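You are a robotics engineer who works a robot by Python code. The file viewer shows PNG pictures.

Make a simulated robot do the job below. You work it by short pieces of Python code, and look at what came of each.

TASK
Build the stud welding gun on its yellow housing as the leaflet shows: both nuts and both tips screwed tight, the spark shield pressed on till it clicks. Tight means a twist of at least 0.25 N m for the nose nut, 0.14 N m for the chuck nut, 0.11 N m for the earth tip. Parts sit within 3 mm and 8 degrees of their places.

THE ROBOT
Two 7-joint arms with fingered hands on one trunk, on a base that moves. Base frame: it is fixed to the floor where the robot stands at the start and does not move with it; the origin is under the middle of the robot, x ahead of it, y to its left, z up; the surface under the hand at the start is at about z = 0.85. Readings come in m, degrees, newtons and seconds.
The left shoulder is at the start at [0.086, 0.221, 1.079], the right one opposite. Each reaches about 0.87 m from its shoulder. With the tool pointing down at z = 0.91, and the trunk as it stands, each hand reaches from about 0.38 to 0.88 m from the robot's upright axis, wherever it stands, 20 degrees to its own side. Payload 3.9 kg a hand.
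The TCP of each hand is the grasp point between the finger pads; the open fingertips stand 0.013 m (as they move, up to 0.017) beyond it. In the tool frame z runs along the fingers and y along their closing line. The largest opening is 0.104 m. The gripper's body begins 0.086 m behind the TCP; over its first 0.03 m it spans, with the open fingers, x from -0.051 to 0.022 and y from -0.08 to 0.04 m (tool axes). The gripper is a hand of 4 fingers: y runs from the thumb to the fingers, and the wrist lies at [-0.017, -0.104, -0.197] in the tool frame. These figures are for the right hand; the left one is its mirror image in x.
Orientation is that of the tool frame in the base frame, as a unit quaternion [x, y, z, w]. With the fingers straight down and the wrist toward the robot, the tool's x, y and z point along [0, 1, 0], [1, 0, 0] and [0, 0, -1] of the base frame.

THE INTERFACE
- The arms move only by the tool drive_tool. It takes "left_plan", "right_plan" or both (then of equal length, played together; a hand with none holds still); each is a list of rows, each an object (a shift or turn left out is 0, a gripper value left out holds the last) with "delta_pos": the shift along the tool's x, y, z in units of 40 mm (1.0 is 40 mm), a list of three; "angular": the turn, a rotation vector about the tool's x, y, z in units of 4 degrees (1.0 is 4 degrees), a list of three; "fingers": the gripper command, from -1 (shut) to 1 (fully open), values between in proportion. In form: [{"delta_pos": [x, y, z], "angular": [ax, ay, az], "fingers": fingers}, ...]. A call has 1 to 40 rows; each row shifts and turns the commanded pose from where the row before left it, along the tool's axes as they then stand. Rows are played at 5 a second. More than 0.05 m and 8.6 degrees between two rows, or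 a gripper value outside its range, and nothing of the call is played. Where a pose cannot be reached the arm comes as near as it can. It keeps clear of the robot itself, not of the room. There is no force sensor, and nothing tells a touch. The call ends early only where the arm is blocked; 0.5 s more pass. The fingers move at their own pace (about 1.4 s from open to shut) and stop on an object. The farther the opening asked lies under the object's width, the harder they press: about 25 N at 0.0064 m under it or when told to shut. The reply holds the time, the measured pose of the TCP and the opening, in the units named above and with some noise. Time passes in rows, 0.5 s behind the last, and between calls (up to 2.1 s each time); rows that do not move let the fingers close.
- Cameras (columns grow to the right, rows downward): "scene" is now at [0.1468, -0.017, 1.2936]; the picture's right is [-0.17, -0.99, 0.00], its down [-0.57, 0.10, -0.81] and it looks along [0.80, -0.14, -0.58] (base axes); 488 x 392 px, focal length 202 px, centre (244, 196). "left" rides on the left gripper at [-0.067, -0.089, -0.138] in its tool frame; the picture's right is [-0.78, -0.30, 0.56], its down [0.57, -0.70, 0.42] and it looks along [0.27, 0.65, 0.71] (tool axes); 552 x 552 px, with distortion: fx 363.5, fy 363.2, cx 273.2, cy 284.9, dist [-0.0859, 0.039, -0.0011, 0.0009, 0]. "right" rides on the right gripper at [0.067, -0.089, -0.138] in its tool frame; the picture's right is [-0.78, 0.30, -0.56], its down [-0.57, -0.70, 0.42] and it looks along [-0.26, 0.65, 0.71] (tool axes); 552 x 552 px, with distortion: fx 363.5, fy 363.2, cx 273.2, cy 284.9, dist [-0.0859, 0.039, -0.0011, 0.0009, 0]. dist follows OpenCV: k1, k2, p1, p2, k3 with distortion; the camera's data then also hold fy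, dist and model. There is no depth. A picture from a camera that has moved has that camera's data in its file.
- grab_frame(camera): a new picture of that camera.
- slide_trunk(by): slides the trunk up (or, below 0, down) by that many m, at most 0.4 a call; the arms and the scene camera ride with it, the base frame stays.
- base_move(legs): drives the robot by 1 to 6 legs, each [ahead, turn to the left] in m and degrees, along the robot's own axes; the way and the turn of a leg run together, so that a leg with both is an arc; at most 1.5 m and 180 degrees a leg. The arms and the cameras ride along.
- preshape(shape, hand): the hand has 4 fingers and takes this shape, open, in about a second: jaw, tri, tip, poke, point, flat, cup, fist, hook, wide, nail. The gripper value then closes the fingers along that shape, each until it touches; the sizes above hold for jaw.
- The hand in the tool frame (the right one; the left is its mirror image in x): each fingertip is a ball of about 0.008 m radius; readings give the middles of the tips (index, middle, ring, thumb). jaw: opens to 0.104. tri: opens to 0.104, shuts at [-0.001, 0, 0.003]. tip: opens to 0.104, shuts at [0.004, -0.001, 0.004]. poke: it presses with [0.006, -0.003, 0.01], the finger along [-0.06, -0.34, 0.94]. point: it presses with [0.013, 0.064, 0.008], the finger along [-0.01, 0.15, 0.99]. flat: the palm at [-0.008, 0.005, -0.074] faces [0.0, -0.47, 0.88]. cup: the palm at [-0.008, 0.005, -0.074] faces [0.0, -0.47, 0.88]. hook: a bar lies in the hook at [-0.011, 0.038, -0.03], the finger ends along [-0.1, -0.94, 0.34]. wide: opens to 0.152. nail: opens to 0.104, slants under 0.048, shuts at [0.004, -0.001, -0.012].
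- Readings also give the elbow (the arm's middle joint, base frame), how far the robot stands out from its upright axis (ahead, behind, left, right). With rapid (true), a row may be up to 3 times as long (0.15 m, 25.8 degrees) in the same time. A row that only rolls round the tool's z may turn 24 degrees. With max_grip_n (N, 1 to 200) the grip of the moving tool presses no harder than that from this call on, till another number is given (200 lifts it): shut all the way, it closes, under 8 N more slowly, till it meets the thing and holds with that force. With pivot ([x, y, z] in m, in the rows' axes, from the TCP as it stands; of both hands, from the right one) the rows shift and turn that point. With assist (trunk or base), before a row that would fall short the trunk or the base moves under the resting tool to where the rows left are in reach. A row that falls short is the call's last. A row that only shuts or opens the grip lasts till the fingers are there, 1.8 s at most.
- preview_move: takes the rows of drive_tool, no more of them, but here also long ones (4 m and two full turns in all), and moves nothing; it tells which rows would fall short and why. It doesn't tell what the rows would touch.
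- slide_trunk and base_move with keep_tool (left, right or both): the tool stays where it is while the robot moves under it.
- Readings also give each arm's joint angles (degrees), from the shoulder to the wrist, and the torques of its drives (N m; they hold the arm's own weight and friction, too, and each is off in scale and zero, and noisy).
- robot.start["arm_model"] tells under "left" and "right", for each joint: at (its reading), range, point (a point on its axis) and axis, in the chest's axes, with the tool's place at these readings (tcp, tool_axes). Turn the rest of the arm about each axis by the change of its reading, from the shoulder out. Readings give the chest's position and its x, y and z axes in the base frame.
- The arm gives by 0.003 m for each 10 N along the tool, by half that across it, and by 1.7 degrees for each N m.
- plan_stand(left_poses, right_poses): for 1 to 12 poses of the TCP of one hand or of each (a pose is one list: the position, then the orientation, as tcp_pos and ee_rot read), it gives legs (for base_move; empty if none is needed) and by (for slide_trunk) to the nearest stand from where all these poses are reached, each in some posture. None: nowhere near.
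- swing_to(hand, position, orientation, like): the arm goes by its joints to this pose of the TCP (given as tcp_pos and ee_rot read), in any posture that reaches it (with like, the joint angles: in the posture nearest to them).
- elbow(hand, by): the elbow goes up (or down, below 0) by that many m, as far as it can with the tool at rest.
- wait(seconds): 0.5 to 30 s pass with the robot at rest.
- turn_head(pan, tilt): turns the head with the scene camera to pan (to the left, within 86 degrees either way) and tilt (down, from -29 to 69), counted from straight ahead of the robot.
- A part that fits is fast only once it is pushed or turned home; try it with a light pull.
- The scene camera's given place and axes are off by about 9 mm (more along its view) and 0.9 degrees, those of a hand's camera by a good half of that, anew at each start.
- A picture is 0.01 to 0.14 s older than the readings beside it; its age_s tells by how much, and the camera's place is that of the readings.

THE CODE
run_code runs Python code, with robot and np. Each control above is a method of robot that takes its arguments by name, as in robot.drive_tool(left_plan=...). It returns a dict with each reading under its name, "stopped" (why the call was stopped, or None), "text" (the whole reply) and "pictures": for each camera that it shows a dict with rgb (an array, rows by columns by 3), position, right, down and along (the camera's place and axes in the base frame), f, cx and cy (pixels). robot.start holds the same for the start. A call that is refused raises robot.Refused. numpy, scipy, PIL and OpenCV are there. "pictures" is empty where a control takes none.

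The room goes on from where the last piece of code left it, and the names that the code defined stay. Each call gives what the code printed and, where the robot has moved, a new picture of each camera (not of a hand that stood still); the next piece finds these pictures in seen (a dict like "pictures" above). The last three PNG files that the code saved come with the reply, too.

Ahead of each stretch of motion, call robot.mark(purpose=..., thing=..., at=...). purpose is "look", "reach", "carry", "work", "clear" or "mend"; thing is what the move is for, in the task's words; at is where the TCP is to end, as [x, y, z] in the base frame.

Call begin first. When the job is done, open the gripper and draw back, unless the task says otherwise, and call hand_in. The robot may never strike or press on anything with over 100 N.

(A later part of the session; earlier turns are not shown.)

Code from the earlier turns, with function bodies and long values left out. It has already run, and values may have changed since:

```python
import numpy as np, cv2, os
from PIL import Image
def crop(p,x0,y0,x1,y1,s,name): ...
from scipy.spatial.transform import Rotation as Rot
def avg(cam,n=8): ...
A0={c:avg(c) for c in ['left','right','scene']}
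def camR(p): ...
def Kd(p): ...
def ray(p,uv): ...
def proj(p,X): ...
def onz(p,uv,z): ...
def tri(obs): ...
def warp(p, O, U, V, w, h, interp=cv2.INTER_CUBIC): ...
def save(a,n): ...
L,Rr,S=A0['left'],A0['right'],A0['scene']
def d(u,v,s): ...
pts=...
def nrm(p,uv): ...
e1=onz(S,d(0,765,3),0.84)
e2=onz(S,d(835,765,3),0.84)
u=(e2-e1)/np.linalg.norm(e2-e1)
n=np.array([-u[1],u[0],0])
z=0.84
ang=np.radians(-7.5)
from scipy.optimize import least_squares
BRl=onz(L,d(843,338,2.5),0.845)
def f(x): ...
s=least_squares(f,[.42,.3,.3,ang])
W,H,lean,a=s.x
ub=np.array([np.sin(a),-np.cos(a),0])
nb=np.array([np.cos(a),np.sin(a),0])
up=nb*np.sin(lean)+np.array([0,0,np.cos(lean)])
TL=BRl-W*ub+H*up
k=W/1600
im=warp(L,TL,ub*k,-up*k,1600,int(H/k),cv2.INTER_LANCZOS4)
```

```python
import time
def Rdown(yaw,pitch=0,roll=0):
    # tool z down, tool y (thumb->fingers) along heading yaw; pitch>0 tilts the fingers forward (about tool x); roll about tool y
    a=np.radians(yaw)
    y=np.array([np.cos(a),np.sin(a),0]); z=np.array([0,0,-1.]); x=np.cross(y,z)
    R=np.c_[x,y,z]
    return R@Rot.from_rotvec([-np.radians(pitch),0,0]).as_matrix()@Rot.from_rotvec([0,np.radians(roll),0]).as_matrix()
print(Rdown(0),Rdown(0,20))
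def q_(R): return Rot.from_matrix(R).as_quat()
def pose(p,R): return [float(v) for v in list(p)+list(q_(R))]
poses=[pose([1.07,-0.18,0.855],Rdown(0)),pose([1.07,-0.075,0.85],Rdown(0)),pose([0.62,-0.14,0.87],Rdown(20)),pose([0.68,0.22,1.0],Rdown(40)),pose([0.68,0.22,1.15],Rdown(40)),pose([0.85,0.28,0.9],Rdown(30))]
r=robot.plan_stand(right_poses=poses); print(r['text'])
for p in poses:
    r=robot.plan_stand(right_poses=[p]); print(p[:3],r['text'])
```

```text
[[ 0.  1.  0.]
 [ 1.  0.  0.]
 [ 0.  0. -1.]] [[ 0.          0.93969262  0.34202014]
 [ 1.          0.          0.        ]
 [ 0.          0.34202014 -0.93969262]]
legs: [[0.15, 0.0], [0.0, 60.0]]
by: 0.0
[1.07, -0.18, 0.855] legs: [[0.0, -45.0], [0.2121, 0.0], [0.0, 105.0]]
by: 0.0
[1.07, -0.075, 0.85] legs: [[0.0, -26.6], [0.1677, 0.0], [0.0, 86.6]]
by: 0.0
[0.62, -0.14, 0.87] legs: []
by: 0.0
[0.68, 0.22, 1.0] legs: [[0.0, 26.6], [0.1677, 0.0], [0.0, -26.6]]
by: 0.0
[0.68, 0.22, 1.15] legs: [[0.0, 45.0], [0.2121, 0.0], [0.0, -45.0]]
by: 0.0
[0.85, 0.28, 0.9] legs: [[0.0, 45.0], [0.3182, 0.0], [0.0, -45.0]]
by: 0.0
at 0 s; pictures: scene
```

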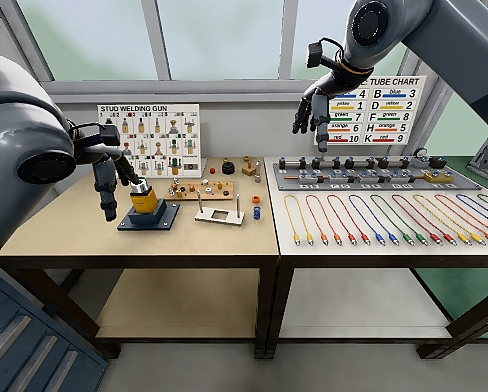

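```python
AM=robot.start['arm_model']
def rodr(a,t):
    K=np.array([[0,-a[2],a[1]],[a[2],0,-a[0]],[-a[1],a[0],0]]); return np.eye(3)+np.sin(t)*K+(1-np.cos(t))*K@K
MOD={}
for h in ['left','right']:
    m=AM[h]; ax=np.array(m['axis']); ax/=np.linalg.norm(ax,axis=1)[:,None]
    u,s_,vt=np.linalg.svd(np.array(m['tool_axes']).T)
    MOD[h]=dict(at=np.radians(m['at']),rng=np.radians(m['range']),pt=np.array(m['point']),ax=ax,tcp=np.array(m['tcp']),R=u@vt)
def fk(h,q,full=False):
    m=MOD[h]; R=np.eye(3); t=np.zeros(3); P=[];A=[]
    for i in range(7):
        P.append(R@m['pt'][i]+t); A.append(R@m['ax'][i])
        Ri=rodr(m['ax'][i],q[i]-m['at'][i]); ti=m['pt'][i]-Ri@m['pt'][i]
        t=R@ti+t; R=R@Ri
    p=R@m['tcp']+t; Rt=R@m['R']
    if full: return p,Rt,np.array(P),np.array(A)
    return p,Rt
def ik(h,p,R,q0,it=80,marg=3):
    m=MOD[h]; q=np.array(q0,float); lo=m['rng'][:,0]+np.radians(marg); hi=m['rng'][:,1]-np.radians(marg)
    q=np.clip(q,lo,hi)
    for k in range(it):
        pp,RR,P,A=fk(h,q,True)
        e=np.r_[p-pp,0.3*cv2.Rodrigues(R@RR.T)[0].ravel()]
        if np.linalg.norm(e)<2e-4: return q,True
        J=np.r_[np.cross(A,pp-P).T,0.3*A.T]
        w=np.ones(7)
        for _ in range(2):
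            Jw=J*w
            dq=w*(Jw.T@np.linalg.solve(Jw@Jw.T+1e-4*np.eye(6),e))
            bad=((q<=lo+1e-6)&(dq<0))|((q>=hi-1e-6)&(dq>0))
            if not bad.any(): break
            w[bad]=0
        n=np.abs(dq).max()
        if n>.3: dq*=.3/n
        q=np.clip(q+dq,lo,hi)
    return q,False
def tochest(p,R,stand):
    x,y,hd,z=stand; Rz=rodr([0,0,1.],np.radians(hd))
    return Rz.T@(np.array(p)-[x,y,z]),Rz.T@R
# geometry check
for h in MOD:
    p,R,P,A=fk(h,MOD[h]['at'],True); print(h,np.round(np.linalg.norm(np.diff(P,axis=0),axis=1),3),np.round(R.T@(P[5]-p),3),np.round(R.T@A[6],3))
rs=np.random.RandomState(0)
def sols(h,p,R,stand,n=12):
    pc,Rc=tochest(p,R,stand); out=[]
    for k in range(n):
        q0=MOD[h]['at'] if k==0 else rs.uniform(MOD[h]['rng'][:,0],MOD[h]['rng'][:,1])
        q,ok=ik(h,pc,Rc,q0,50)
        if ok: out.append(q)
    return out
t0=time.time()
for st in [(0.15,0.05,0,1.07),(0.15,0.05,0,1.25),(0.15,0.05,0,1.4),(0.2,0.1,0,1.25),(0.15,0.05,20,1.25)]:
    print('stand',st)
    for h in ['right','left']:
        for nm,p in [('house',[.68,.22,1.03]),('bush',[1.07,-.18,.855]),('blue',[.62,-.14,.87]),('board',[.83,.15,.86])]:
            s=''.join('#' if sols(h,p,Rdown(y),st,3) else '.' for y in range(-120,121,15))
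            print('  ',h,nm.ljust(6),s[:8]+'|'+s[8]+'|'+s[9:])
print(time.time()-t0)
```

```text
left [0.069 0.087 0.205 0.113 0.24  0.055] [ 0.017 -0.104 -0.197] [ 0.    -0.602 -0.799]
right [0.07  0.087 0.205 0.113 0.24  0.055] [-0.017 -0.104 -0.197] [-0.     0.602  0.799]
stand (0.15, 0.05, 0, 1.07)
   right house  ...#####|#|########
   right bush   ........|.|........
   right blue   ########|#|##.#####
   right board  .....###|#|###.....
   left house  ########|#|########
   left bush   ........|.|........
   left blue   ########|#|######..
   left board  .#######|#|#######.
stand (0.15, 0.05, 0, 1.25)
   right house  ...#####|#|######.#
   right bush   ........|.|........
   right blue   ########|#|########
   right board  .......#|#|###.....
   left house  ########|#|########
   left bush   ........|.|........
   left blue   ########|#|####....
   left board  ..######|#|#####...
stand (0.15, 0.05, 0, 1.4)
   right house  ....####|#|########
   right bush   ........|.|........
   right blue   ########|#|########
   right board  ........|.|........
   left house  ########|#|######..
   left bush   ........|.|........
   left blue   .#######|#|#.......
   left board  .....###|#|##......
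stand (0.2, 0.1, 0, 1.25)
   right house  ########|#|#####.##
   right bush   ........|.|........
   right blue   ########|#|########
   right board  ....####|#|######..
   left house  ########|#|########
   left bush   ........|.|........
   left blue   ########|#|##......
   left board  .#######|#|######..
stand (0.15, 0.05, 20, 1.25)
   right house  ########|#|####..##
   right bush   ........|.|........
   right blue   ########|#|##.####.
   right board  ....####|#|##..###.
   left house  ########|#|########
   left bush   ........|.|........
   left blue   ..######|#|........
   left board  ......##|#|##......
56.89849901199341
at 0 s; pictures: none, as the robot has not moved
```

```python
def legs2pose(legs):
    x=y=h=0
    for a,t in legs:
        if abs(t)<1e-6: x+=a*np.cos(h); y+=a*np.sin(h)
        else: h+=np.radians(t)
    return x,y,np.degrees(h)
E0=np.array([0.470,-0.175]); nE=np.array([np.cos(np.radians(-9)),np.sin(np.radians(-9))])
for X in [0.9,0.95,1.0,1.05,1.1,1.15,1.2]:
  for Y in [0.0,0.15]:
    r=robot.plan_stand(right_poses=[pose([X,Y-0.22,0.95],Rdown(0))],left_poses=[pose([X,Y+0.22,0.95],Rdown(0))])
    if r.get('legs') is None: print(X,Y,r['text']); continue
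    x,y,h=legs2pose(r['legs']); print(X,Y,np.round([x,y,h],3),r['by'],'edge dist',round(float((E0-[x,y])@nE),3))
for X in [1.05,1.1,1.15,1.2,1.25]:
    r=robot.plan_stand(right_poses=[pose([X,-0.1,0.95],Rdown(0))])
    if r.get('legs') is None: print(X,r['text']); continue
    x,y,h=legs2pose(r['legs']); print(X,np.round([x,y,h],3),r['by'],'edge dist',round(float((E0-[x,y])@nE),3))
```

```text
0.9 0.0 [0.225 0.15  0.   ] 0.0 edge dist 0.293
0.9 0.15 [0.225 0.15  0.   ] 0.0 edge dist 0.293
0.95 0.0 [0.225 0.15  0.   ] 0.0 edge dist 0.293
0.95 0.15 [0.225 0.15  0.   ] 0.0 edge dist 0.293
1.0 0.0 legs: None
by: None
1.0 0.15 [0.225 0.15  0.   ] 0.0 edge dist 0.293
1.05 0.0 legs: None
by: None
1.05 0.15 legs: None
by: None
1.1 0.0 legs: None
by: None
1.1 0.15 legs: None
by: None
1.15 0.0 legs: None
by: None
1.15 0.15 legs: None
by: None
1.2 0.0 legs: None
by: None
1.2 0.15 legs: None
by: None
1.05 [ 0.15  -0.075 60.   ] 0.0 edge dist 0.332
1.1 legs: None
by: None
1.15 legs: None
by: None
1.2 legs: None
by: None
1.25 legs: None
by: None
at 0 s; pictures: scene
```

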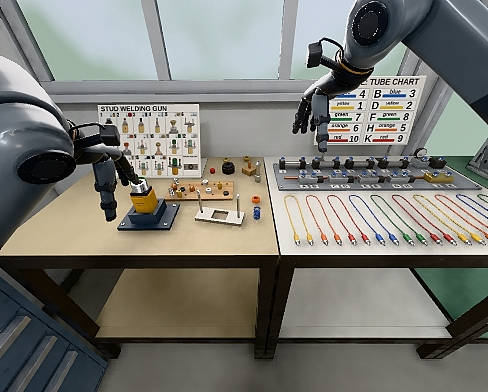

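```python
def brodr(a,t):
    K=np.array([[0,-a[2],a[1]],[a[2],0,-a[0]],[-a[1],a[0],0]])
    return np.eye(3)+np.sin(t)[:,None,None]*K+(1-np.cos(t))[:,None,None]*(K@K)
def bfk(h,q):
    m=MOD[h]; n=len(q); R=np.tile(np.eye(3),(n,1,1)); t=np.zeros((n,3)); P=[];A=[]
    for i in range(7):
        P.append(R@m['pt'][i]+t); A.append(R@m['ax'][i])
        Ri=brodr(m['ax'][i],q[:,i]-m['at'][i]); ti=m['pt'][i]-Ri@m['pt'][i]
        t=np.einsum('nij,nj->ni',R,ti)+t; R=R@Ri
    return R@m['tcp']+t,R@m['R'],np.stack(P,1),np.stack(A,1)
def bik(h,p,R,q0,it=60,marg=6):
    m=MOD[h]; lo=m['rng'][:,0]+np.radians(marg); hi=m['rng'][:,1]-np.radians(marg)
    q=np.clip(q0,lo,hi)
    for k in range(it):
        pp,RR,P,A=bfk(h,q)
        e=np.c_[p-pp,0.3*Rot.from_matrix(R@RR.transpose(0,2,1)).as_rotvec()]
        J=np.concatenate([np.cross(A,pp[:,None]-P),0.3*A],2).transpose(0,2,1)
        w=np.ones_like(q)
        for _ in range(2):
            Jw=J*w[:,None,:]
            dq=np.einsum('nij,ni->nj',Jw,np.linalg.solve(Jw@Jw.transpose(0,2,1)+2e-4*np.eye(6),e[...,None])[...,0])
            w=np.where(((q<=lo+1e-6)&(dq<0))|((q>=hi-1e-6)&(dq>0)),0,w)
        n=np.abs(dq).max(1,keepdims=True); dq*=np.minimum(1,.25/np.maximum(n,1e-9))
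        q=np.clip(q+dq,lo,hi)
    return q,np.linalg.norm(e,axis=1)<1e-3
YW=list(range(-90,151,15))
def rmap(h,st,places,seeds,roll=0):
    for nm,p in places:
        T=[tochest(p,Rdown(y,0,roll),st) for y in YW]
        pp=np.array([t[0] for t in T for s in seeds]); RR=np.array([t[1] for t in T for s in seeds]); q0=np.array([s for t in T for s in seeds])
        q,ok=bik(h,pp,RR,q0)
        ok&=np.sign(q[:,5])==np.sign(seeds[0][5])
        ok=ok.reshape(len(YW),-1).any(1); s=''.join('#' if o else '.' for o in ok)
        print('  ',h,nm.ljust(7),s[:6]+'|'+s[6]+'|'+s[7:12]+'|'+s[12]+'|'+s[13:])
a=MOD['right']['at']
seedsR=[a,np.radians([50,50,-20,100,-90,70,-100]),np.radians([70,30,0,60,-90,50,-60]),np.radians([60,80,-60,100,-40,70,-140])]
places=[('house',[.68,.22,1.02]),('housetop',[.68,.28,1.13]),('bush',[1.07,-.18,.855]),('cnut',[1.07,-.075,.85]),('red',[.96,0,.855]),('blue',[.62,-.14,.87]),('board',[.86,.15,.86]),('green',[.86,.28,.89])]
t0=time.time()
for st in [(0.2,0.05,0,1.15),(0.2,0.05,25,1.07),(0.2,0.05,25,1.2),(0.2,0.05,25,1.3),(0.19,0.0,40,1.2),(0.21,0.12,20,1.2)]:
    print('stand',st,'edge',round(float((E0-st[:2])@nE),3)); rmap('right',st,places,seedsR)
print(time.time()-t0)
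```

```text
stand (0.2, 0.05, 0, 1.15) edge 0.302
   right house   ######|#|####.|#|####
   right housetop ...###|#|###..|#|###.
   right bush    ......|.|.....|.|....
   right cnut    ......|.|.....|.|....
   right red     ....##|#|#....|.|....
   right blue    #####.|#|##...|#|####
   right board   ...###|#|##...|#|....
   right green   ......|.|##...|.|....
stand (0.2, 0.05, 25, 1.07) edge 0.302
   right house   ######|#|####.|.|.###
   right housetop ..####|#|####.|.|.###
   right bush    ..####|.|.....|.|....
   right cnut    ...###|#|.....|.|....
   right red     ######|#|#....|.|....
   right blue    ##....|.|.....|.|.###
   right board   ######|#|###..|.|.###
   right green   ..####|#|###..|.|.#..
stand (0.2, 0.05, 25, 1.2) edge 0.302
   right house   ######|#|####.|.|.###
   right housetop ######|#|####.|.|.###
   right bush    ...###|.|.....|.|....
   right cnut    ....##|#|.....|.|....
   right red     ######|#|#....|.|....
   right blue    ##.#..|.|.#...|.|.###
   right board   ######|#|###..|.|.##.
   right green   ...###|#|###..|.|....
stand (0.2, 0.05, 25, 1.3) edge 0.302
   right house   ######|#|####.|.|.###
   right housetop ######|#|####.|.|.###
   right bush    ......|.|.....|.|....
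   right cnut    ......|.|.....|.|....
   right red     ..####|#|#....|.|....
   right blue    #####.|.|###..|.|.###
   right board   .#####|#|###..|.|....
   right green   ....##|#|###..|.|....
stand (0.19, 0.0, 40, 1.2) edge 0.304
   right house   ######|#|####.|.|..##
   right housetop .#####|#|####.|.|..##
   right bush    ..####|.|.....|.|....
   right cnut    ...###|#|.....|.|....
   right red     ######|#|#....|.|....
   right blue    ###...|.|.....|.|..##
   right board   ######|#|###..|.|..##
   right green   ..####|#|###..|.|....
stand (0.21, 0.12, 20, 1.2) edge 0.303
   right house   ######|#|####.|.|.###
   right housetop ######|#|####.|.|.###
   right bush    ....#.|.|.....|.|....
   right cnut    ....##|.|.....|.|....
   right red     ######|#|#....|.|....
   right blue    ###...|.|#....|.|.###
   right board   ######|#|##...|.|.###
   right green   .#####|#|###..|.|.#..
7.45837926864624
at 0 s; pictures: none, as the robot has not moved
```

```python
print(Rdown(90,0,30),Rdown(90,0,-30))
far=[('bush',[1.07,-.18,.855]),('cnut',[1.07,-.075,.85])]
for st in [(0.2,0.05,10,1.12),(0.2,0.05,25,1.12),(0.19,0.0,15,1.12),(0.19,0.0,25,1.12),(0.18,-0.05,25,1.12)]:
    print('stand',st,'edge',round(float((E0-st[:2])@nE),3))
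    for roll in [0,-20,-35]:
        print(' roll',roll); rmap('right',st,far,seedsR,roll)
    rmap('right',st,[places[0],places[1],places[5],places[6],places[7]],seedsR)
crop(Rr,130,0,552,260,3,'a.png'); crop(L,0,0,200,260,4,'b.png'); crop(S,60,0,440,200,3.5,'c.png')
```

```text
[[-8.66025404e-01  6.12323400e-17 -5.00000000e-01]
 [ 5.30287619e-17  1.00000000e+00  3.06161700e-17]
 [ 5.00000000e-01  0.00000000e+00 -8.66025404e-01]] [[-8.66025404e-01  6.12323400e-17  5.00000000e-01]
 [ 5.30287619e-17  1.00000000e+00 -3.06161700e-17]
 [-5.00000000e-01  0.00000000e+00 -8.66025404e-01]]
stand (0.2, 0.05, 10, 1.12) edge 0.302
 roll 0
   right bush    ......|.|.....|.|....
   right cnut    ......|.|.....|.|....
 roll -20
   right bush    ......|.|.....|.|....
   right cnut    ......|.|.....|.|....
 roll -35
   right bush    ......|.|..##.|.|....
   right cnut    ......|.|..###|.|....
   right house   ######|#|####.|.|####
   right housetop ..####|#|####.|.|####
   right blue    ###...|.|##...|.|####
   right board   .#####|#|##...|.|#...
   right green   .....#|#|##...|.|....
stand (0.2, 0.05, 25, 1.12) edge 0.302
 roll 0
   right bush    ..####|.|.....|.|....
   right cnut    ...###|#|.....|.|....
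 roll -20
   right bush    .....#|#|.....|.|....
   right cnut    .....#|#|....#|.|....
 roll -35
   right bush    .....#|#|#.###|#|....
   right cnut    ......|#|#####|#|....
   right house   ######|#|####.|.|.###
   right housetop ..####|#|####.|.|.###
   right blue    #.....|.|.....|.|.###
   right board   ######|#|###..|.|.###
   right green   ..####|#|###..|.|.#..
stand (0.19, 0.0, 15, 1.12) edge 0.304
 roll 0
   right bush    ......|.|.....|.|....
   right cnut    ......|.|.....|.|....
 roll -20
   right bush    ......|.|.....|.|....
   right cnut    ......|.|.....|.|....
 roll -35
   right bush    ......|.|..###|.|....
   right cnut    ......|.|...##|.|....
   right house   .#####|#|####.|.|####
   right housetop ...###|#|####.|.|###.
   right blue    ####..|.|.#...|.|####
   right board   ..####|#|##...|.|#...
   right green   ......|#|##...|.|....
stand (0.19, 0.0, 25, 1.12) edge 0.304
 roll 0
   right bush    ...###|.|.....|.|....
   right cnut    ....##|#|.....|.|....
 roll -20
   right bush    .....#|#|.....|.|....
   right cnut    ......|#|.....|.|....
 roll -35
   right bush    ......|#|#.###|#|....
   right cnut    ......|.|#.###|#|....
   right house   ######|#|####.|.|.###
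   right housetop ..####|#|####.|.|.###
   right blue    ##....|.|.....|.|.###
   right board   .#####|#|###..|.|.#..
   right green   ....##|#|###..|.|....
stand (0.18, -0.05, 25, 1.12) edge 0.306
 roll 0
   right bush    ....##|.|.....|.|....
   right cnut    .....#|#|.....|.|....
 roll -20
   right bush    ......|#|.....|.|....
   right cnut    ......|.|.....|.|....
 roll -35
   right bush    ......|#|#.###|#|....
   right cnut    ......|.|...##|#|....
   right house   .#####|#|####.|.|.###
   right housetop ...###|#|####.|.|.##.
   right blue    ###...|.|.....|.|.###
   right board   ..####|#|###..|.|....
   right green   ......|#|##...|.|....
at 0 s; pictures: a.png, b.png, c.png
```

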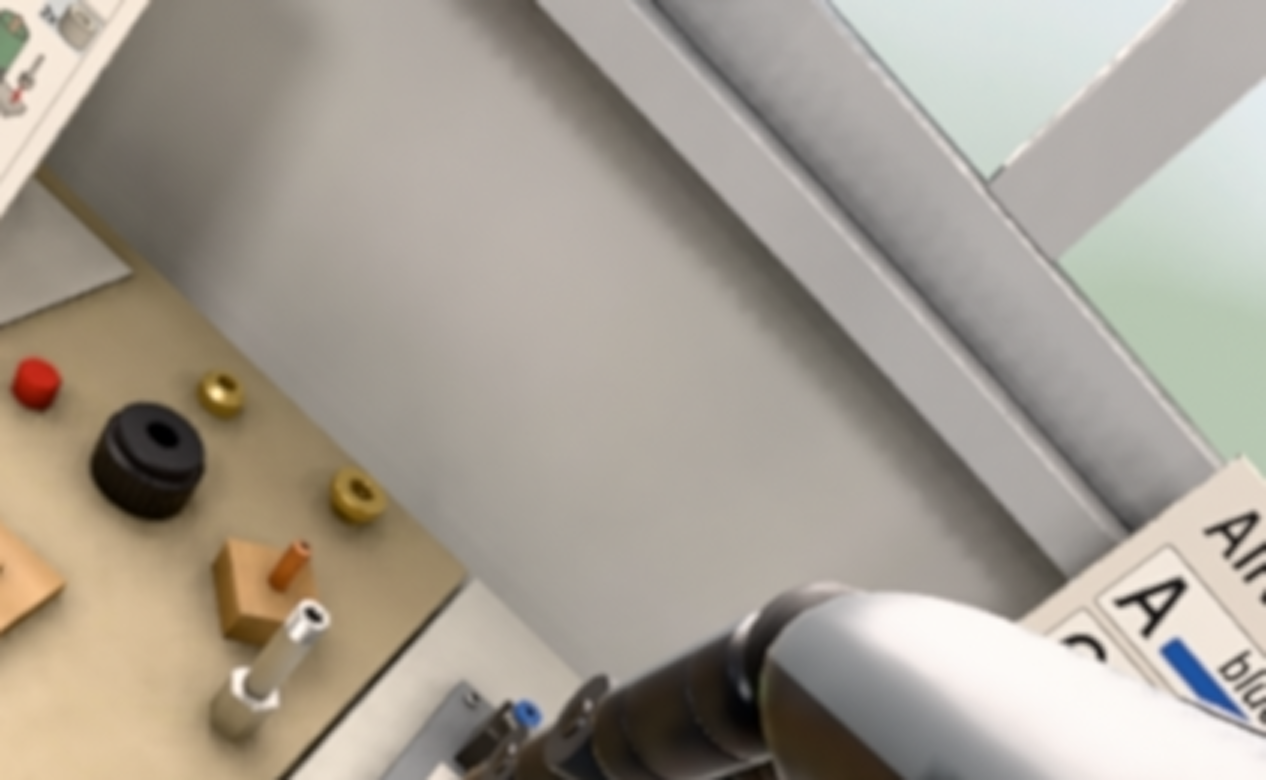

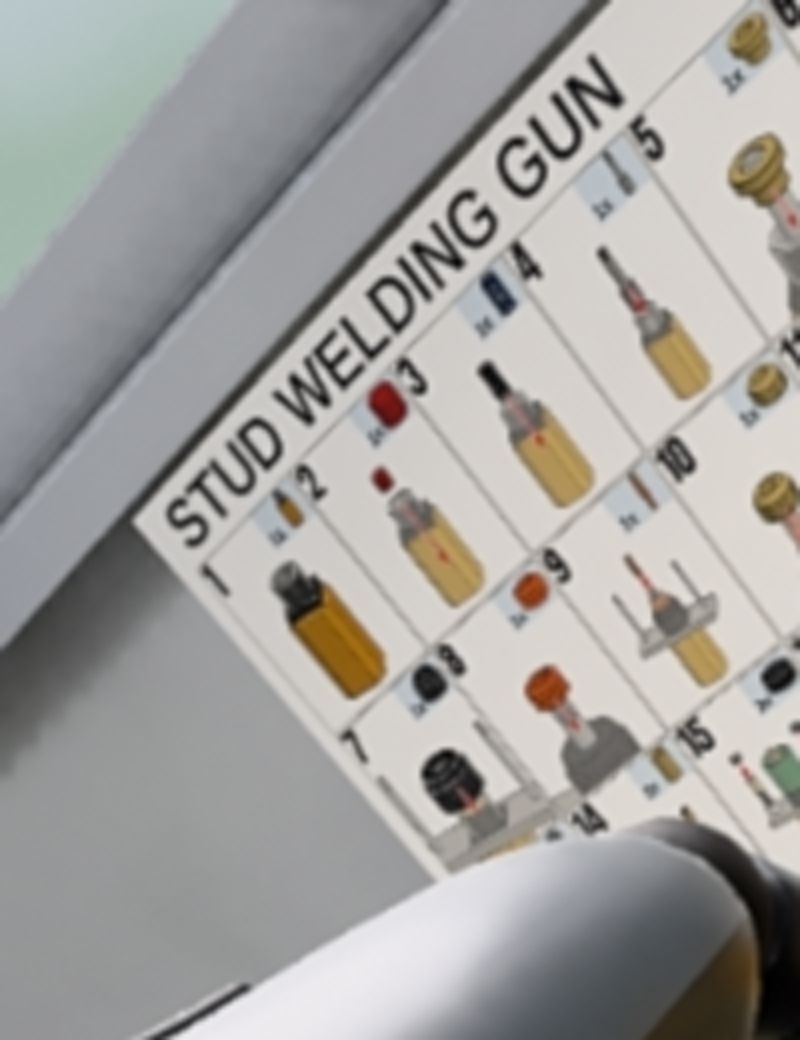

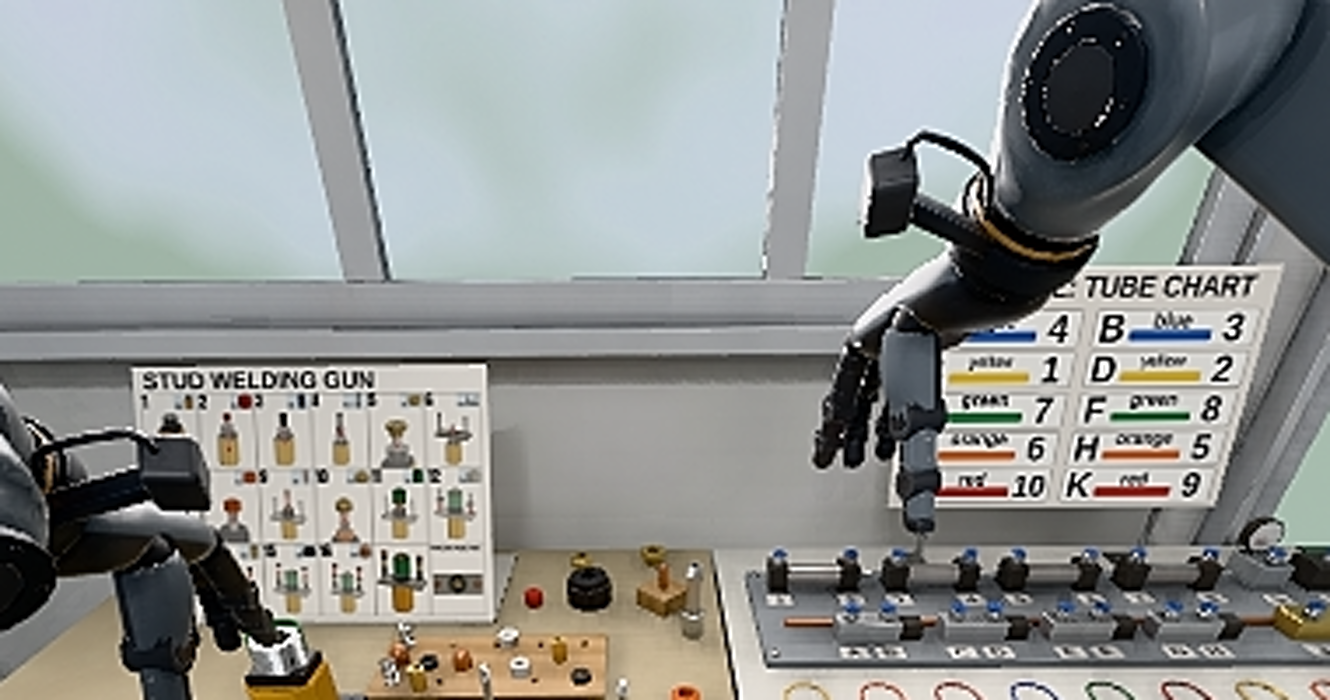

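```python
def dc(u,v,s,x0,y0): return d(u,v,s)+[x0,y0]
# correct the scene camera on the points from the two hand cameras
P3={k:tri([o for o in v if o[0] is not S])[0] for k,v in pts.items() if sum(o[0] is not S for o in v)>=2}
for k in P3: print(k,np.round(P3[k],4))
sp={'leafBR':d(604,533,3),'boardFR':d(699,597,3),'boardBR':d(701,545,3),'red':d(637,512,3),'white1':dc(626,456,5,80,90),'white2':dc(643,497,5,80,90),'ring':dc(731,512,5,80,90),'bush':dc(834,336,5,80,90)}
P3['TL']=TL; sp['TL']=d(293,314,3)
def adj(p,x):
    q=dict(p); R=camR(p); q['position']=p['position']+R@x[:3]; R2=R@Rot.from_rotvec(x[3:6]).as_matrix()
    q['right'],q['down'],q['along']=R2.T; return q
def f(x):
    q=adj(S,x); return np.r_[np.concatenate([(proj(q,P3[k])-sp[k])/.6 for k in sp]),x[:3]/.008,x[3:]/.012]
s=least_squares(f,np.zeros(6)); print(s.x[:3],np.degrees(s.x[3:]),np.round(s.fun,1))
S2=adj(S,s.x)
print(tri([(Rr,dc(988,182,3,130,0)),(S2,dc(763,277,3.5,60,0))]))
print(tri([(Rr,dc(1058,260,3,130,0)),(S2,dc(804,277,3.5,60,0))]))
# sill lower front edge: distance along the wall normal vs height for each camera
for p,uv in [(Rr,dc(537,2,3,130,0)),(Rr,dc(1068,578,3,130,0)),(L,dc(2,652,4,0,0)),(L,dc(610,2,4,0,0)),(S2,dc(300,358,3.5,60,0)),(S2,dc(800,356,3.5,60,0))]:
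    v=ray(p,uv); o=p['position']; n3=np.r_[nE,0]
    print([ (dd,round(float((o+v*(dd-o@n3)/(v@n3))[2]),3)) for dd in (1.1,1.2,1.3,1.4)])
print('back edge',onz(Rr,dc(466,578,3,130,0),.84)@n3,onz(Rr,dc(135,250,3,130,0),.84)@n3,'bush',P3['bush']@n3,P3['chucknut']@n3)
```

```text
leafBR [0.9284 0.0519 0.8318]
boardFR [ 0.7429 -0.069   0.8338]
boardBR [ 0.8651 -0.0865  0.8359]
red [ 0.9729 -0.0014  0.837 ]
blacknut [ 0.9671 -0.0748  0.8667]
white1 [0.8624 0.0312 0.85  ]
white2 [0.7961 0.0184 0.8525]
sleeve [ 0.8171 -0.0258  0.8634]
ring [ 0.7724 -0.0472  0.8456]
chucknut [ 1.0725 -0.0752  0.8443]
bush [ 1.0737 -0.18    0.8449]
[ 0.0001187   0.01016641 -0.00802902] [-0.34506439 -0.57487857 -0.19335047] [-0.6 -0.3 -0.2  0.2 -0.1 -0.5  0.4  0.   0.3  0.3  0.3  0.1  0.2  0.6
  0.2 -0.1 -0.4 -0.1  0.   1.3 -1.  -0.5 -0.8 -0.3]
(array([ 1.12969617, -0.32802896,  1.18880535]), [array([-2.7,  3.4]), array([-0.1, -1.4])])
(array([ 1.16725994, -0.39600832,  1.18444246]), [array([-2.9,  3.6]), array([-0.2, -1.5])])
[(1.1, 1.114), (1.2, 1.088), (1.3, 1.062), (1.4, 1.037)]
[(1.1, 1.12), (1.2, 1.096), (1.3, 1.071), (1.4, 1.046)]
[(1.1, 1.102), (1.2, 1.089), (1.3, 1.076), (1.4, 1.064)]
[(1.1, 1.098), (1.2, 1.084), (1.3, 1.071), (1.4, 1.057)]
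[(1.1, 1.104), (1.2, 1.085), (1.3, 1.065), (1.4, 1.046)]
[(1.1, 1.104), (1.2, 1.084), (1.3, 1.065), (1.4, 1.046)]
back edge 1.1144182965958278 1.1170525698695182 bush 1.0886307023243662 1.0710848272871782
at 0 s; pictures: none, as the robot has not moved
```

```python
for hd in [20,30,45]:
  for c in [(0.225,0.15),(0.225,0.075),(0.15,-0.15),(0.15,-0.225)]:
    Rz=rodr([0,0,1.],np.radians(hd)); o=np.r_[c,0]
    pr=o+Rz@[0.78,-0.22,0.95]; pl=o+Rz@[0.78,0.22,0.95]
    r=robot.plan_stand(right_poses=[pose(pr,Rdown(hd))],left_poses=[pose(pl,Rdown(hd))])
    if r.get('legs') is None: print(hd,c,None); continue
    x,y,h=legs2pose(r['legs']); print(hd,c,np.round([x,y,h],3),r['by'],'edge dist',round(float((E0-[x,y])@nE),3))
print(tri([(L,d(833,1177,2.5)),(L,d(833,1177,2.5))]) if 0 else '')
# lower shelf front edge and leg foot from the corrected scene camera
print('foot',onz(S2,d(790,1076,3),0.0), onz(S2,d(790,1076,3),0.0)@n3)
for z in [0.1,0.15,0.2,0.25]: print(z,onz(S2,d(600,1015,3),z)@n3)
print('top edge',onz(S2,d(600,765,3),.83)@n3, E0@nE)
```

```text
20 (0.225, 0.15) None
20 (0.225, 0.075) None
20 (0.15, -0.15) [0.225 0.15  0.   ] 0.0 edge dist 0.293
20 (0.15, -0.225) [0.225 0.15  0.   ] 0.0 edge dist 0.293
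30 (0.225, 0.15) None
30 (0.225, 0.075) None
30 (0.15, -0.15) [ 0.15   0.075 30.   ] 0.0 edge dist 0.355
30 (0.15, -0.225) [ 0.15   0.075 30.   ] 0.0 edge dist 0.355
45 (0.225, 0.15) [ 0.225  0.3   60.   ] 0.0 edge dist 0.316
45 (0.225, 0.075) [ 0.225  0.3   60.   ] 0.0 edge dist 0.316
45 (0.15, -0.15) [ 0.15   0.075 30.   ] 0.0 edge dist 0.355
45 (0.15, -0.225) [ 0.15  0.15 15.  ] 0.0 edge dist 0.367

foot [ 0.46273019 -0.16387622  0.        ] 0.48266910653734957
0.1 0.5412121894287724
0.15 0.5241532288884924
0.2 0.5070942683482124
0.25 0.49003530780793236
top edge 0.49190901572909396 0.49158955146175515
at 0 s; pictures: scene
```

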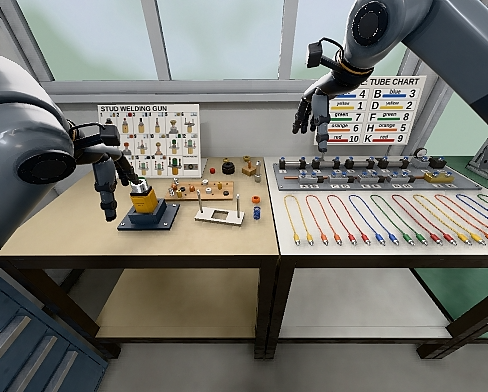

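```python
def mkstand(y,hd,z,marg=0.022):
    r=np.radians(hd+9); e=0.235*(abs(np.cos(r))+abs(np.sin(r)))+marg
    x=(E0@nE-e-y*nE[1])/nE[0]; return (round(x,3),y,hd,z)
places=[('house',[.68,.22,1.02]),('housetop',[.68,.28,1.12]),('bush',[1.075,-.18,.845]),('cnut',[1.075,-.075,.84]),('red',[.97,0,.845]),('blue',[.62,-.14,.86]),('board',[.86,.15,.85]),('green',[.86,.28,.88])]
print('yaw',YW)
for y,hd in [(0.0,55),(0.05,65),(-0.05,65),(0.0,75)]:
  for z in [1.08,1.3]:
    st=mkstand(y,hd,z); print('stand',st); rmap('right',st,places if z>1.2 else places[2:5],seedsR)
for y,hd in [(0.1,-9),(0.17,-9),(0.1,5)]:
    st=mkstand(y,hd,1.05); print('stand',st)
    for roll in [-25,-35,-45]:
        print(' roll',roll); rmap('right',st,places[2:5],seedsR,roll)
    st=mkstand(y,hd,1.2); print('stand',st); rmap('right',st,places,seedsR)
```

```text
yaw [-90, -75, -60, -45, -30, -15, 0, 15, 30, 45, 60, 75, 90, 105, 120, 135, 150]
stand (np.float64(0.157), 0.0, 55, 1.08)
   right bush    ..####|.|.....|.|....
   right cnut    ..####|#|.....|.|....
   right red     ######|#|#....|.|....
stand (np.float64(0.157), 0.0, 55, 1.3)
   right house   ######|#|####.|.|...#
   right housetop ######|#|####.|.|...#
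   right bush    ......|.|.....|.|....
   right cnut    ......|.|.....|.|....
   right red     .#####|#|#....|.|....
   right blue    #####.|.|.....|.|...#
   right board   ######|#|###..|.|....
   right green   ..####|#|###..|.|....
stand (np.float64(0.189), 0.05, 65, 1.08)
   right bush    .#####|.|.....|.|....
   right cnut    ######|.|.....|.|....
   right red     ######|#|#....|.|....
stand (np.float64(0.189), 0.05, 65, 1.3)
   right house   ######|#|####.|.|....
   right housetop ######|#|####.|.|....
   right bush    ....#.|.|.....|.|....
   right cnut    ...###|.|.....|.|....
   right red     ######|#|#....|.|....
   right blue    ###...|.|.....|.|....
   right board   ######|#|###..|.|....
   right green   ######|#|###..|.|....
stand (np.float64(0.173), -0.05, 65, 1.08)
   right bush    .#####|.|.....|.|....
   right cnut    .#####|#|.....|.|....
   right red     ######|#|#....|.|....
stand (np.float64(0.173), -0.05, 65, 1.3)
   right house   ######|#|#####|.|....
   right housetop ######|#|#####|.|....
   right bush    ....##|.|.....|.|....
   right cnut    ....##|.|.....|.|....
   right red     ######|#|#....|.|....
   right blue    #####.|.|.....|.|....
   right board   ######|#|###..|.|....
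   right green   ..####|#|###..|.|....
stand (np.float64(0.214), 0.0, 75, 1.08)
   right bush    ######|.|.....|.|....
   right cnut    ######|#|.....|.|....
   right red     ######|#|#....|.|....
stand (np.float64(0.214), 0.0, 75, 1.3)
   right house   ######|#|#..#.|.|....
   right housetop ######|#|#####|.|....
   right bush    ..####|.|.....|.|....
   right cnut    ..####|.|.....|.|....
   right red     ######|#|#....|.|....
   right blue    ###...|.|.....|.|....
   right board   ######|#|###..|.|....
   right green   ######|#|###..|.|....
stand (np.float64(0.253), 0.1, -9, 1.05)
 roll -25
   right bush    ......|.|.....|.|....
   right cnut    ......|.|.....|.|....
   right red     .....#|#|#.###|#|#...
 roll -35
   right bush    ......|.|..#..|.|....
   right cnut    ......|.|..##.|.|....
   right red     ......|#|#####|#|##..
 roll -45
   right bush    ......|.|..###|.|....
   right cnut    ......|.|...##|.|....
   right red     ......|#|#####|#|##..
stand (np.float64(0.253), 0.1, -9, 1.2)
   right house   ######|#|####.|#|####
   right housetop .#####|#|####.|#|####
   right bush    ......|.|.....|.|....
   right cnut    ......|.|.....|.|....
   right red     ...###|#|.....|.|....
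   right blue    ######|#|##...|#|####
   right board   ..####|#|##...|#|....
   right green   ......|#|##...|.|....
stand (np.float64(0.264), 0.17, -9, 1.05)
 roll -25
   right bush    ......|.|.....|.|....
   right cnut    ......|.|.#...|.|....
   right red     ....##|#|#####|#|#...
 roll -35
   right bush    ......|.|.##..|.|....
   right cnut    ......|.|..##.|.|....
   right red     .....#|#|#####|#|##..
 roll -45
   right bush    ......|.|..##.|.|....
   right cnut    ......|.|..###|.|....
   right red     .....#|#|#####|#|##..
stand (np.float64(0.264), 0.17, -9, 1.2)
   right house   ######|#|####.|#|####
   right housetop ######|#|####.|#|####
   right bush    ......|.|.....|.|....
   right cnut    ......|.|.....|.|....
   right red     ..####|#|.....|.|....
   right blue    ######|#|#....|#|####
   right board   ######|#|##...|#|#...
   right green   ...###|#|##...|#|....
stand (np.float64(0.203), 0.1, 5, 1.05)
 roll -25
   right bush    ......|.|.....|.|....
   right cnut    ......|.|.....|.|....
   right red     .....#|#|#.###|#|#...
 roll -35
   right bush    ......|.|..#..|.|....
   right cnut    ......|.|..##.|.|....
   right red     .....#|#|#####|#|##..
 roll -45
   right bush    ......|.|..###|.|....
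   right cnut    ......|.|...##|.|....
   right red     ......|#|#####|#|##..
stand (np.float64(0.203), 0.1, 5, 1.2)
   right house   ######|#|####.|.|####
   right housetop .#####|#|####.|.|####
   right bush    ......|.|.....|.|....
   right cnut    ......|.|.....|.|....
   right red     ...###|#|.....|.|....
   right blue    ######|#|##...|.|####
   right board   ..####|#|##...|.|....
   right green   .....#|#|##...|.|....
at 0 s; pictures: none, as the robot has not moved
```

```python
places=[('house',[.68,.22,1.0]),('housetop',[.68,.28,1.1]),('rpost',[.67,.15,1.08]),('bush',[1.075,-.18,.845]),('cnut',[1.075,-.075,.84]),('red',[.97,0,.845]),('blue',[.62,-.14,.86]),('plate',[.66,-.02,.84]),('orange',[.72,-.155,.84]),('piston',[.855,-.19,.91]),('board',[.86,.15,.85]),('green',[.86,.28,.88])]
print('yaw',YW)
for y,hd in [(0.10,58),(0.04,58)]:
  for z in [1.1,1.25,1.38]:
    st=mkstand(y,hd,z,0.02); print('stand',st); rmap('right',st,places,seedsR)
```

```text
yaw [-90, -75, -60, -45, -30, -15, 0, 15, 30, 45, 60, 75, 90, 105, 120, 135, 150]
stand (np.float64(0.181), 0.1, 58, 1.1)
   right house   ...###|#|###..|.|...#
   right housetop .....#|#|####.|.|...#
   right rpost   ...###|.|###..|.|...#
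   right bush    ..###.|.|.....|.|....
   right cnut    .#####|.|.....|.|....
   right red     ######|#|.....|.|....
   right blue    ......|.|.....|.|..##
   right plate   #.....|.|.....|.|...#
   right orange  ..####|.|.....|.|..##
   right piston  ######|.|.....|.|..##
   right board   ######|#|##...|.|...#
   right green   ######|#|###..|.|...#
stand (np.float64(0.181), 0.1, 58, 1.25)
   right house   ######|#|####.|.|...#
   right housetop ######|#|####.|.|...#
   right rpost   #####.|.|.....|.|...#
   right bush    ...##.|.|.....|.|....
   right cnut    ...###|.|.....|.|....
   right red     ######|#|.....|.|....
   right blue    ###...|.|.....|.|...#
   right plate   #####.|.|.....|.|...#
   right orange  ######|.|.....|.|...#
   right piston  ######|.|.....|.|...#
   right board   ######|#|##...|.|...#
   right green   ######|#|###..|.|...#
stand (np.float64(0.181), 0.1, 58, 1.38)
   right house   ######|#|#####|.|...#
   right housetop ######|#|####.|.|...#
   right rpost   #####.|.|.....|.|...#
   right bush    ......|.|.....|.|....
   right cnut    ......|.|.....|.|....
   right red     .#####|#|.....|.|....
   right blue    ###...|.|.....|.|...#
   right plate   #####.|.|.....|.|...#
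   right orange  ####.#|.|.....|.|...#
   right piston  ######|.|.....|.|....
   right board   ######|#|##...|.|....
   right green   ######|#|###..|.|....
stand (np.float64(0.172), 0.04, 58, 1.1)
   right house   ######|#|####.|.|...#
   right housetop ...###|#|####.|.|...#
   right rpost   ..####|#|####.|.|...#
   right bush    ..####|.|.....|.|....
   right cnut    .#####|.|.....|.|....
   right red     ######|#|#....|.|....
   right blue    ......|.|.....|.|....
   right plate   ##....|.|.....|.|...#
   right orange  ..####|.|.....|.|...#
   right piston  ######|.|.....|.|...#
   right board   ######|#|##...|.|...#
   right green   ######|#|###..|.|...#
stand (np.float64(0.172), 0.04, 58, 1.25)
   right house   ######|#|####.|.|...#
   right housetop ######|#|####.|.|...#
   right rpost   ######|#|..#..|.|...#
   right bush    ...##.|.|.....|.|....
   right cnut    ...###|.|.....|.|....
   right red     ######|#|#....|.|....
   right blue    ###...|.|.....|.|...#
   right plate   ######|.|.....|.|...#
   right orange  ######|.|.....|.|...#
   right piston  ######|#|.....|.|...#
   right board   ######|#|###..|.|...#
   right green   ######|#|###..|.|...#
stand (np.float64(0.172), 0.04, 58, 1.38)
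   right house   ######|#|#####|.|...#
   right housetop ######|#|#####|.|...#
   right rpost   ######|#|####.|.|...#
   right bush    ......|.|.....|.|....
   right cnut    ......|.|.....|.|....
   right red     .#####|#|.....|.|....
   right blue    ####..|.|.....|.|...#
   right plate   #####.|.|###..|.|...#
   right orange  ####..|#|.....|.|...#
   right piston  ######|#|.....|.|....
   right board   ######|#|##...|.|....
   right green   ..####|#|###..|.|....
at 0 s; pictures: none, as the robot has not moved
```

```python
# nominal camera mounts in the tool frame
def mount(p,h):
    Rt=Rot.from_quat(robot.start[h+'_ee_rot']).as_matrix()
    return Rt.T@camR(p)
CR={'left':np.array([[-0.78,-0.30,0.56],[0.57,-0.70,0.42],[0.27,0.65,0.71]]).T,'right':np.array([[-0.78,0.30,-0.56],[-0.57,-0.70,0.42],[-0.26,0.65,0.71]]).T}
CRm={h:mount(A0[h],h) for h in CR}; print(CRm['left'].T,CRm['right'].T)
CP={'left':np.array([-0.067,-0.089,-0.138]),'right':np.array([0.067,-0.089,-0.138])}
def lookpose(h,target,head,elev,D,px,spin):
    # tool pose whose camera sees target at pixel px, from heading/elevation/distance; spin about the line of sight (0: picture upright)
    a,e=np.radians([head,elev]); v=np.array([np.cos(a)*np.cos(e),np.sin(a)*np.cos(e),-np.sin(e)])
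    c=np.array(target)-D*v
    n=np.r_[nrm(A0[h],px)[0],1]; n/=np.linalg.norm(n)
    r=np.cross(v,[0,0,1.]); r/=np.linalg.norm(r); dn=np.cross(v,r)
    rc=np.cross([0,1.,0],n); rc/=np.linalg.norm(rc); dcn=np.cross(n,rc)
    Rc=rodr(v,np.radians(spin))@np.c_[r,dn,v]@np.c_[rc,dcn,n].T
    Rt=Rc@CRm[h].T
    return c-Rt@CP[h],Rt,c
aL=MOD['left']['at']; seedsL=np.array([aL,np.radians([50,50,-20,100,90,-70,100]),np.radians([70,30,0,60,60,-50,30]),np.radians([70,30,0,40,-90,50,-100])])
for st in [mkstand(0.02,58,1.3,0.02),mkstand(0.02,58,1.15,0.02),mkstand(0.0,65,1.3,0.02)]:
  print(st)
  for head in [-35,-50]:
    for spin in [-30,0,30,60]:
        p,R,c=lookpose('left',[.68,.22,1.05],head,20,.25,[390,200],spin)
        pc,Rc=tochest(p,R,st); q,ok=bik('left',np.tile(pc,(4,1)),np.tile(Rc,(4,1,1)),seedsL)
        print(head,spin,'tcp',np.round(p,3),'z',np.round(R[:,2],2),'y',np.round(R[:,1],2),'wrist',np.round(p+R@[.017,-.104,-.197],2),ok,np.round(np.degrees(q[0])))
print(onz(S2,d(325,1090,3),0),onz(S2,d(195,1175,3),0))
```

```text
[[-0.77592522 -0.29597262  0.55708192]
 [ 0.57245921 -0.70136004  0.42471702]
 [ 0.26501039  0.64845532  0.71363519]] [[-0.77639744  0.29718518 -0.55577692]
 [-0.57233003 -0.70171891  0.42429814]
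 [-0.26390405  0.64751181  0.71490077]]
(np.float64(0.169), 0.02, 58, 1.3)
-35 -30 tcp [0.588 0.3   1.   ] z [ 0.14 -0.79 -0.6 ] y [0.99 0.17 0.01] wrist [0.46 0.45 1.1 ] [ True  True  True False] [ 37.  11. -44.  89.  76. -57.  19.]
-35 0 tcp [0.618 0.331 1.017] z [ 0.22 -0.53 -0.82] y [ 0.95 -0.08  0.31] wrist [0.48 0.46 1.14] [ True  True  True False] [ 46.  13. -49.  86.  79. -49.  -5.]
-35 30 tcp [0.644 0.346 1.052] z [ 0.4  -0.24 -0.89] y [ 0.79 -0.39  0.46] wrist [0.49 0.45 1.18] [ True  True  True  True] [ 56.  18. -56.  88.  82. -39. -26.]
-35 60 tcp [0.66  0.342 1.095] z [ 0.62  0.01 -0.79] y [ 0.57 -0.7   0.43] wrist [0.49 0.42 1.21] [ True  True  True  True] [ 70.  26. -70.  95.  85. -22. -40.]
-50 -30 tcp [0.612 0.321 1.   ] z [-0.07 -0.8  -0.6 ] y [ 1.   -0.09  0.01] wrist [0.52 0.5  1.1 ] [ True  True  True False] [ 52.   0. -37.  59.  91. -71.  -5.]
-50 0 tcp [0.649 0.343 1.017] z [ 0.08 -0.57 -0.82] y [ 0.9  -0.32  0.31] wrist [0.55 0.5  1.14] [ True  True  True False] [ 60.  -0. -39.  53.  95. -66. -34.]
-50 30 tcp [0.678 0.351 1.052] z [ 0.32 -0.33 -0.89] y [ 0.67 -0.59  0.46] wrist [0.56 0.49 1.18] [ True  True  True  True] [ 64.   2. -43.  57.  99. -59. -58.]
-50 60 tcp [0.692 0.343 1.095] z [ 0.6  -0.15 -0.79] y [ 0.36 -0.83  0.43] wrist [0.55 0.47 1.21] [ True  True  True  True] [ 67.   9. -50.  69. 106. -50. -80.]
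(np.float64(0.169), 0.02, 58, 1.15)
-35 -30 tcp [0.588 0.3   1.   ] z [ 0.14 -0.79 -0.6 ] y [0.99 0.17 0.01] wrist [0.46 0.45 1.1 ] [ True  True  True  True] [ 45.  10. -36. 100.  74. -69.  36.]
-35 0 tcp [0.618 0.331 1.017] z [ 0.22 -0.53 -0.82] y [ 0.95 -0.08  0.31] wrist [0.48 0.46 1.14] [ True  True  True False] [ 55.  13. -38.  95.  76. -62.  10.]
-35 30 tcp [0.644 0.346 1.052] z [ 0.4  -0.24 -0.89] y [ 0.79 -0.39  0.46] wrist [0.49 0.45 1.18] [ True  True  True False] [ 63.  16. -42.  93.  78. -55. -13.]
-35 60 tcp [0.66  0.342 1.095] z [ 0.62  0.01 -0.79] y [ 0.57 -0.7   0.43] wrist [0.49 0.42 1.21] [ True  True  True  True] [ 71.  22. -49.  97.  81. -44. -34.]
-50 -30 tcp [0.612 0.321 1.   ] z [-0.07 -0.8  -0.6 ] y [ 1.   -0.09  0.01] wrist [0.52 0.5  1.1 ] [ True  True  True False] [ 58.   4. -31.  75.  89. -78.  14.]
-50 0 tcp [0.649 0.343 1.017] z [ 0.08 -0.57 -0.82] y [ 0.9  -0.32  0.31] wrist [0.55 0.5  1.14] [ True  True  True False] [ 67.   4. -33.  67.  92. -73. -16.]
-50 30 tcp [0.678 0.351 1.052] z [ 0.32 -0.33 -0.89] y [ 0.67 -0.59  0.46] wrist [0.56 0.49 1.18] [ True  True  True  True] [ 73.   5. -35.  66.  96. -67. -42.]
-50 60 tcp [0.692 0.343 1.095] z [ 0.6  -0.15 -0.79] y [ 0.36 -0.83  0.43] wrist [0.55 0.47 1.21] [ True  True  True  True] [ 76.  10. -39.  73. 100. -59. -65.]
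(np.float64(0.183), 0.0, 65, 1.3)
-35 -30 tcp [0.588 0.3   1.   ] z [ 0.14 -0.79 -0.6 ] y [0.99 0.17 0.01] wrist [0.46 0.45 1.1 ] [ True  True  True False] [ 42.   5. -45.  81.  80. -59.  13.]
-35 0 tcp [0.618 0.331 1.017] z [ 0.22 -0.53 -0.82] y [ 0.95 -0.08  0.31] wrist [0.48 0.46 1.14] [ True  True  True False] [ 51.   7. -49.  77.  85. -52. -13.]
-35 30 tcp [0.644 0.346 1.052] z [ 0.4  -0.24 -0.89] y [ 0.79 -0.39  0.46] wrist [0.49 0.45 1.18] [ True  True  True  True] [ 59.  11. -55.  80.  89. -43. -35.]
-35 60 tcp [0.66  0.342 1.095] z [ 0.62  0.01 -0.79] y [ 0.57 -0.7   0.43] wrist [0.49 0.42 1.21] [ True  True  True  True] [ 67.  17. -63.  87.  92. -31. -55.]
-50 -30 tcp [0.612 0.321 1.   ] z [-0.07 -0.8  -0.6 ] y [ 1.   -0.09  0.01] wrist [0.52 0.5  1.1 ] [ True  True  True False] [ 62.  -8. -36.  41.  94. -74. -14.]
-50 0 tcp [0.649 0.343 1.017] z [ 0.08 -0.57 -0.82] y [ 0.9  -0.32  0.31] wrist [0.55 0.5  1.14] [ True  True  True False] [ 77. -14. -32.  21. 100. -71. -50.]
-50 30 tcp [0.678 0.351 1.052] z [ 0.32 -0.33 -0.89] y [ 0.67 -0.59  0.46] wrist [0.56 0.49 1.18] [ True  True  True False] [ 73.  -9. -40.  38. 103. -65. -69.]
-50 60 tcp [0.692 0.343 1.095] z [ 0.6  -0.15 -0.79] y [ 0.36 -0.83  0.43] wrist [0.55 0.47 1.21] [ True  True  True  True] [ 71.  -0. -48.  57. 109. -56. -88.]
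[0.57200347 0.61984511 0.        ] [0.49168855 0.78028849 0.        ]
at 0 s; pictures: none, as the robot has not moved
```

```python
LOG=[robot.start]; VIEWS={'L0':A0['left'],'R0':A0['right'],'S0':A0['scene']}
last=dict(robot.start)
def note(r):
    global last
    LOG.append({k:v for k,v in r.items() if k!='pictures'}); last={**last,**{k:v for k,v in r.items() if k!='pictures'}}
    if r.get('stopped'): print('STOPPED',r['stopped'])
    return r
robot.mark(purpose='reach',thing='red bumper',at=[0.56,-0.23,1.33])
r=note(robot.slide_trunk(by=0.2)); print(r['text'])
for c,n in [('left','L1'),('right','R1'),('scene','S1')]:
    VIEWS[n]=avg(c,6); print(n,VIEWS[n]['position'],VIEWS[n]['poss'].std(0))
```

```text
time: 2.9
left_tcp_pos: [0.5132, 0.1824, 1.2537]
left_ee_rot: [0.706, 0.708, -0.001, -0.001]
left_opening: 0.1035
left_shape: jaw
left_fingertips: [[-0.0117, 0.059, 0.003], [0.0106, 0.06, 0.004], [0.0351, 0.0603, 0.0002], [-0.0003, -0.0601, 0.0012]]
left_joint angles: [50.2, 52.3, -14.4, 130.7, 58.0, -115.3, 56.4]
left_joint torques: [13.3, 5.23, 5.63, 0.94, -0.92, 0.38, -0.12]
left_elbow: [0.2907, 0.4128, 1.2008]
right_tcp_pos: [0.561, -0.2323, 1.3327]
right_ee_rot: [0.707, 0.707, -0.001, -0.001]
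right_opening: 0.1034
right_shape: jaw
right_fingertips: [[0.0116, 0.0588, 0.0028], [-0.0103, 0.0612, 0.0037], [-0.0345, 0.0602, -0.0003], [0.0003, -0.0601, 0.0009]]
right_joint angles: [78.2, 77.8, -35.7, 92.9, -99.0, 94.0, -148.6]
right_joint torques: [14.57, 4.78, 8.06, -1.82, 0.35, -0.58, 0.06]
right_elbow: [0.2488, -0.4519, 1.3487]
trunk travel left (down, up): [-0.725, 0.215]
robot x, y, heading: [0.0007, -0.0012, -0.1]
stands out: [0.639, 0.235, 0.49, 0.526]
chest position: [0.0015, -0.0002, 1.2699]
chest axes: [[1.0, 0.0, -0.0008], [0.0, 1.0, 0.0001], [0.0008, -0.0001, 1.0]]
head pan, tilt: [-9.9, 35.7]
L1 [0.4239 0.1156 1.3927] [0.00000000e+00 0.00000000e+00 2.22044605e-16]
R1 [ 0.473  -0.164   1.4698] [5.55111512e-17 0.00000000e+00 0.00000000e+00]
S1 [ 0.1477 -0.0171  1.4917] [2.77555756e-17 0.00000000e+00 0.00000000e+00]
at 3 s; pictures: scene, right, left
```

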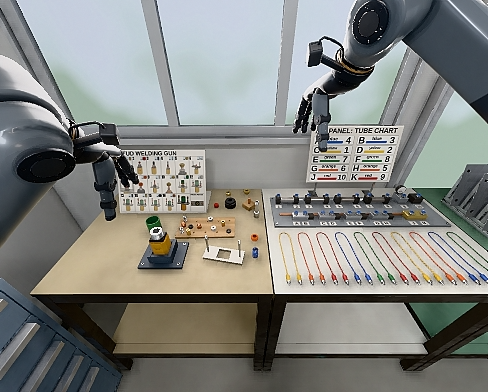

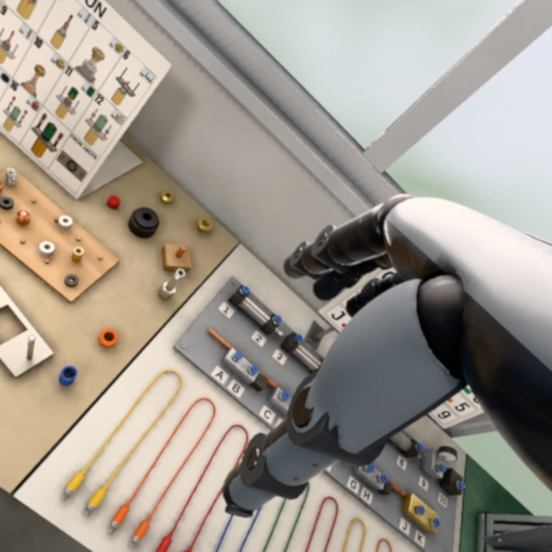

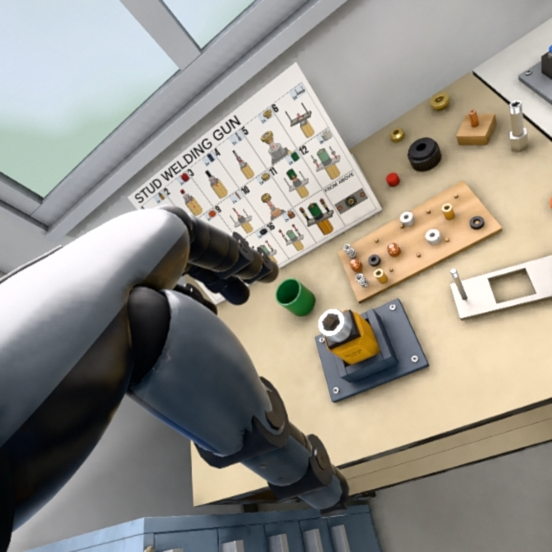

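```python
def gcrop(p,x0,y0,x1,y1,s,name=None,step=10,draw=None):
    im=p['rgbf'] if 'rgbf' in p else p['rgb'].astype(np.float32)
    w,h=int((x1-x0)*s),int((y1-y0)*s)
    M=np.array([[1/s,0,x0],[0,1/s,y0]],np.float64)   # out pixel (i,j) = (x0+i/s, y0+j/s)
    c=cv2.warpAffine(im,M,(w,h),flags=cv2.INTER_CUBIC|cv2.WARP_INVERSE_MAP)
    c=np.ascontiguousarray(np.clip(c,0,255).astype(np.uint8))
    if draw:
        for uv,col in draw:
            for u,v in np.atleast_2d(uv):
                if np.isfinite(u) and abs(u)<5000 and abs(v)<5000: cv2.circle(c,(int(round((u-x0)*s*8)),int(round((v-y0)*s*8))),10,col,-1,cv2.LINE_AA,3)
    if name: save(c,name)
    return c
gcrop(VIEWS['L1'],260,270,440,420,7,'a.png')
gcrop(VIEWS['L1'],320,60,552,330,5,'b.png')
gcrop(VIEWS['R1'],0,130,260,400,5,'c.png')
```

```text
at 3 s; pictures: a.png, b.png, c.png
```

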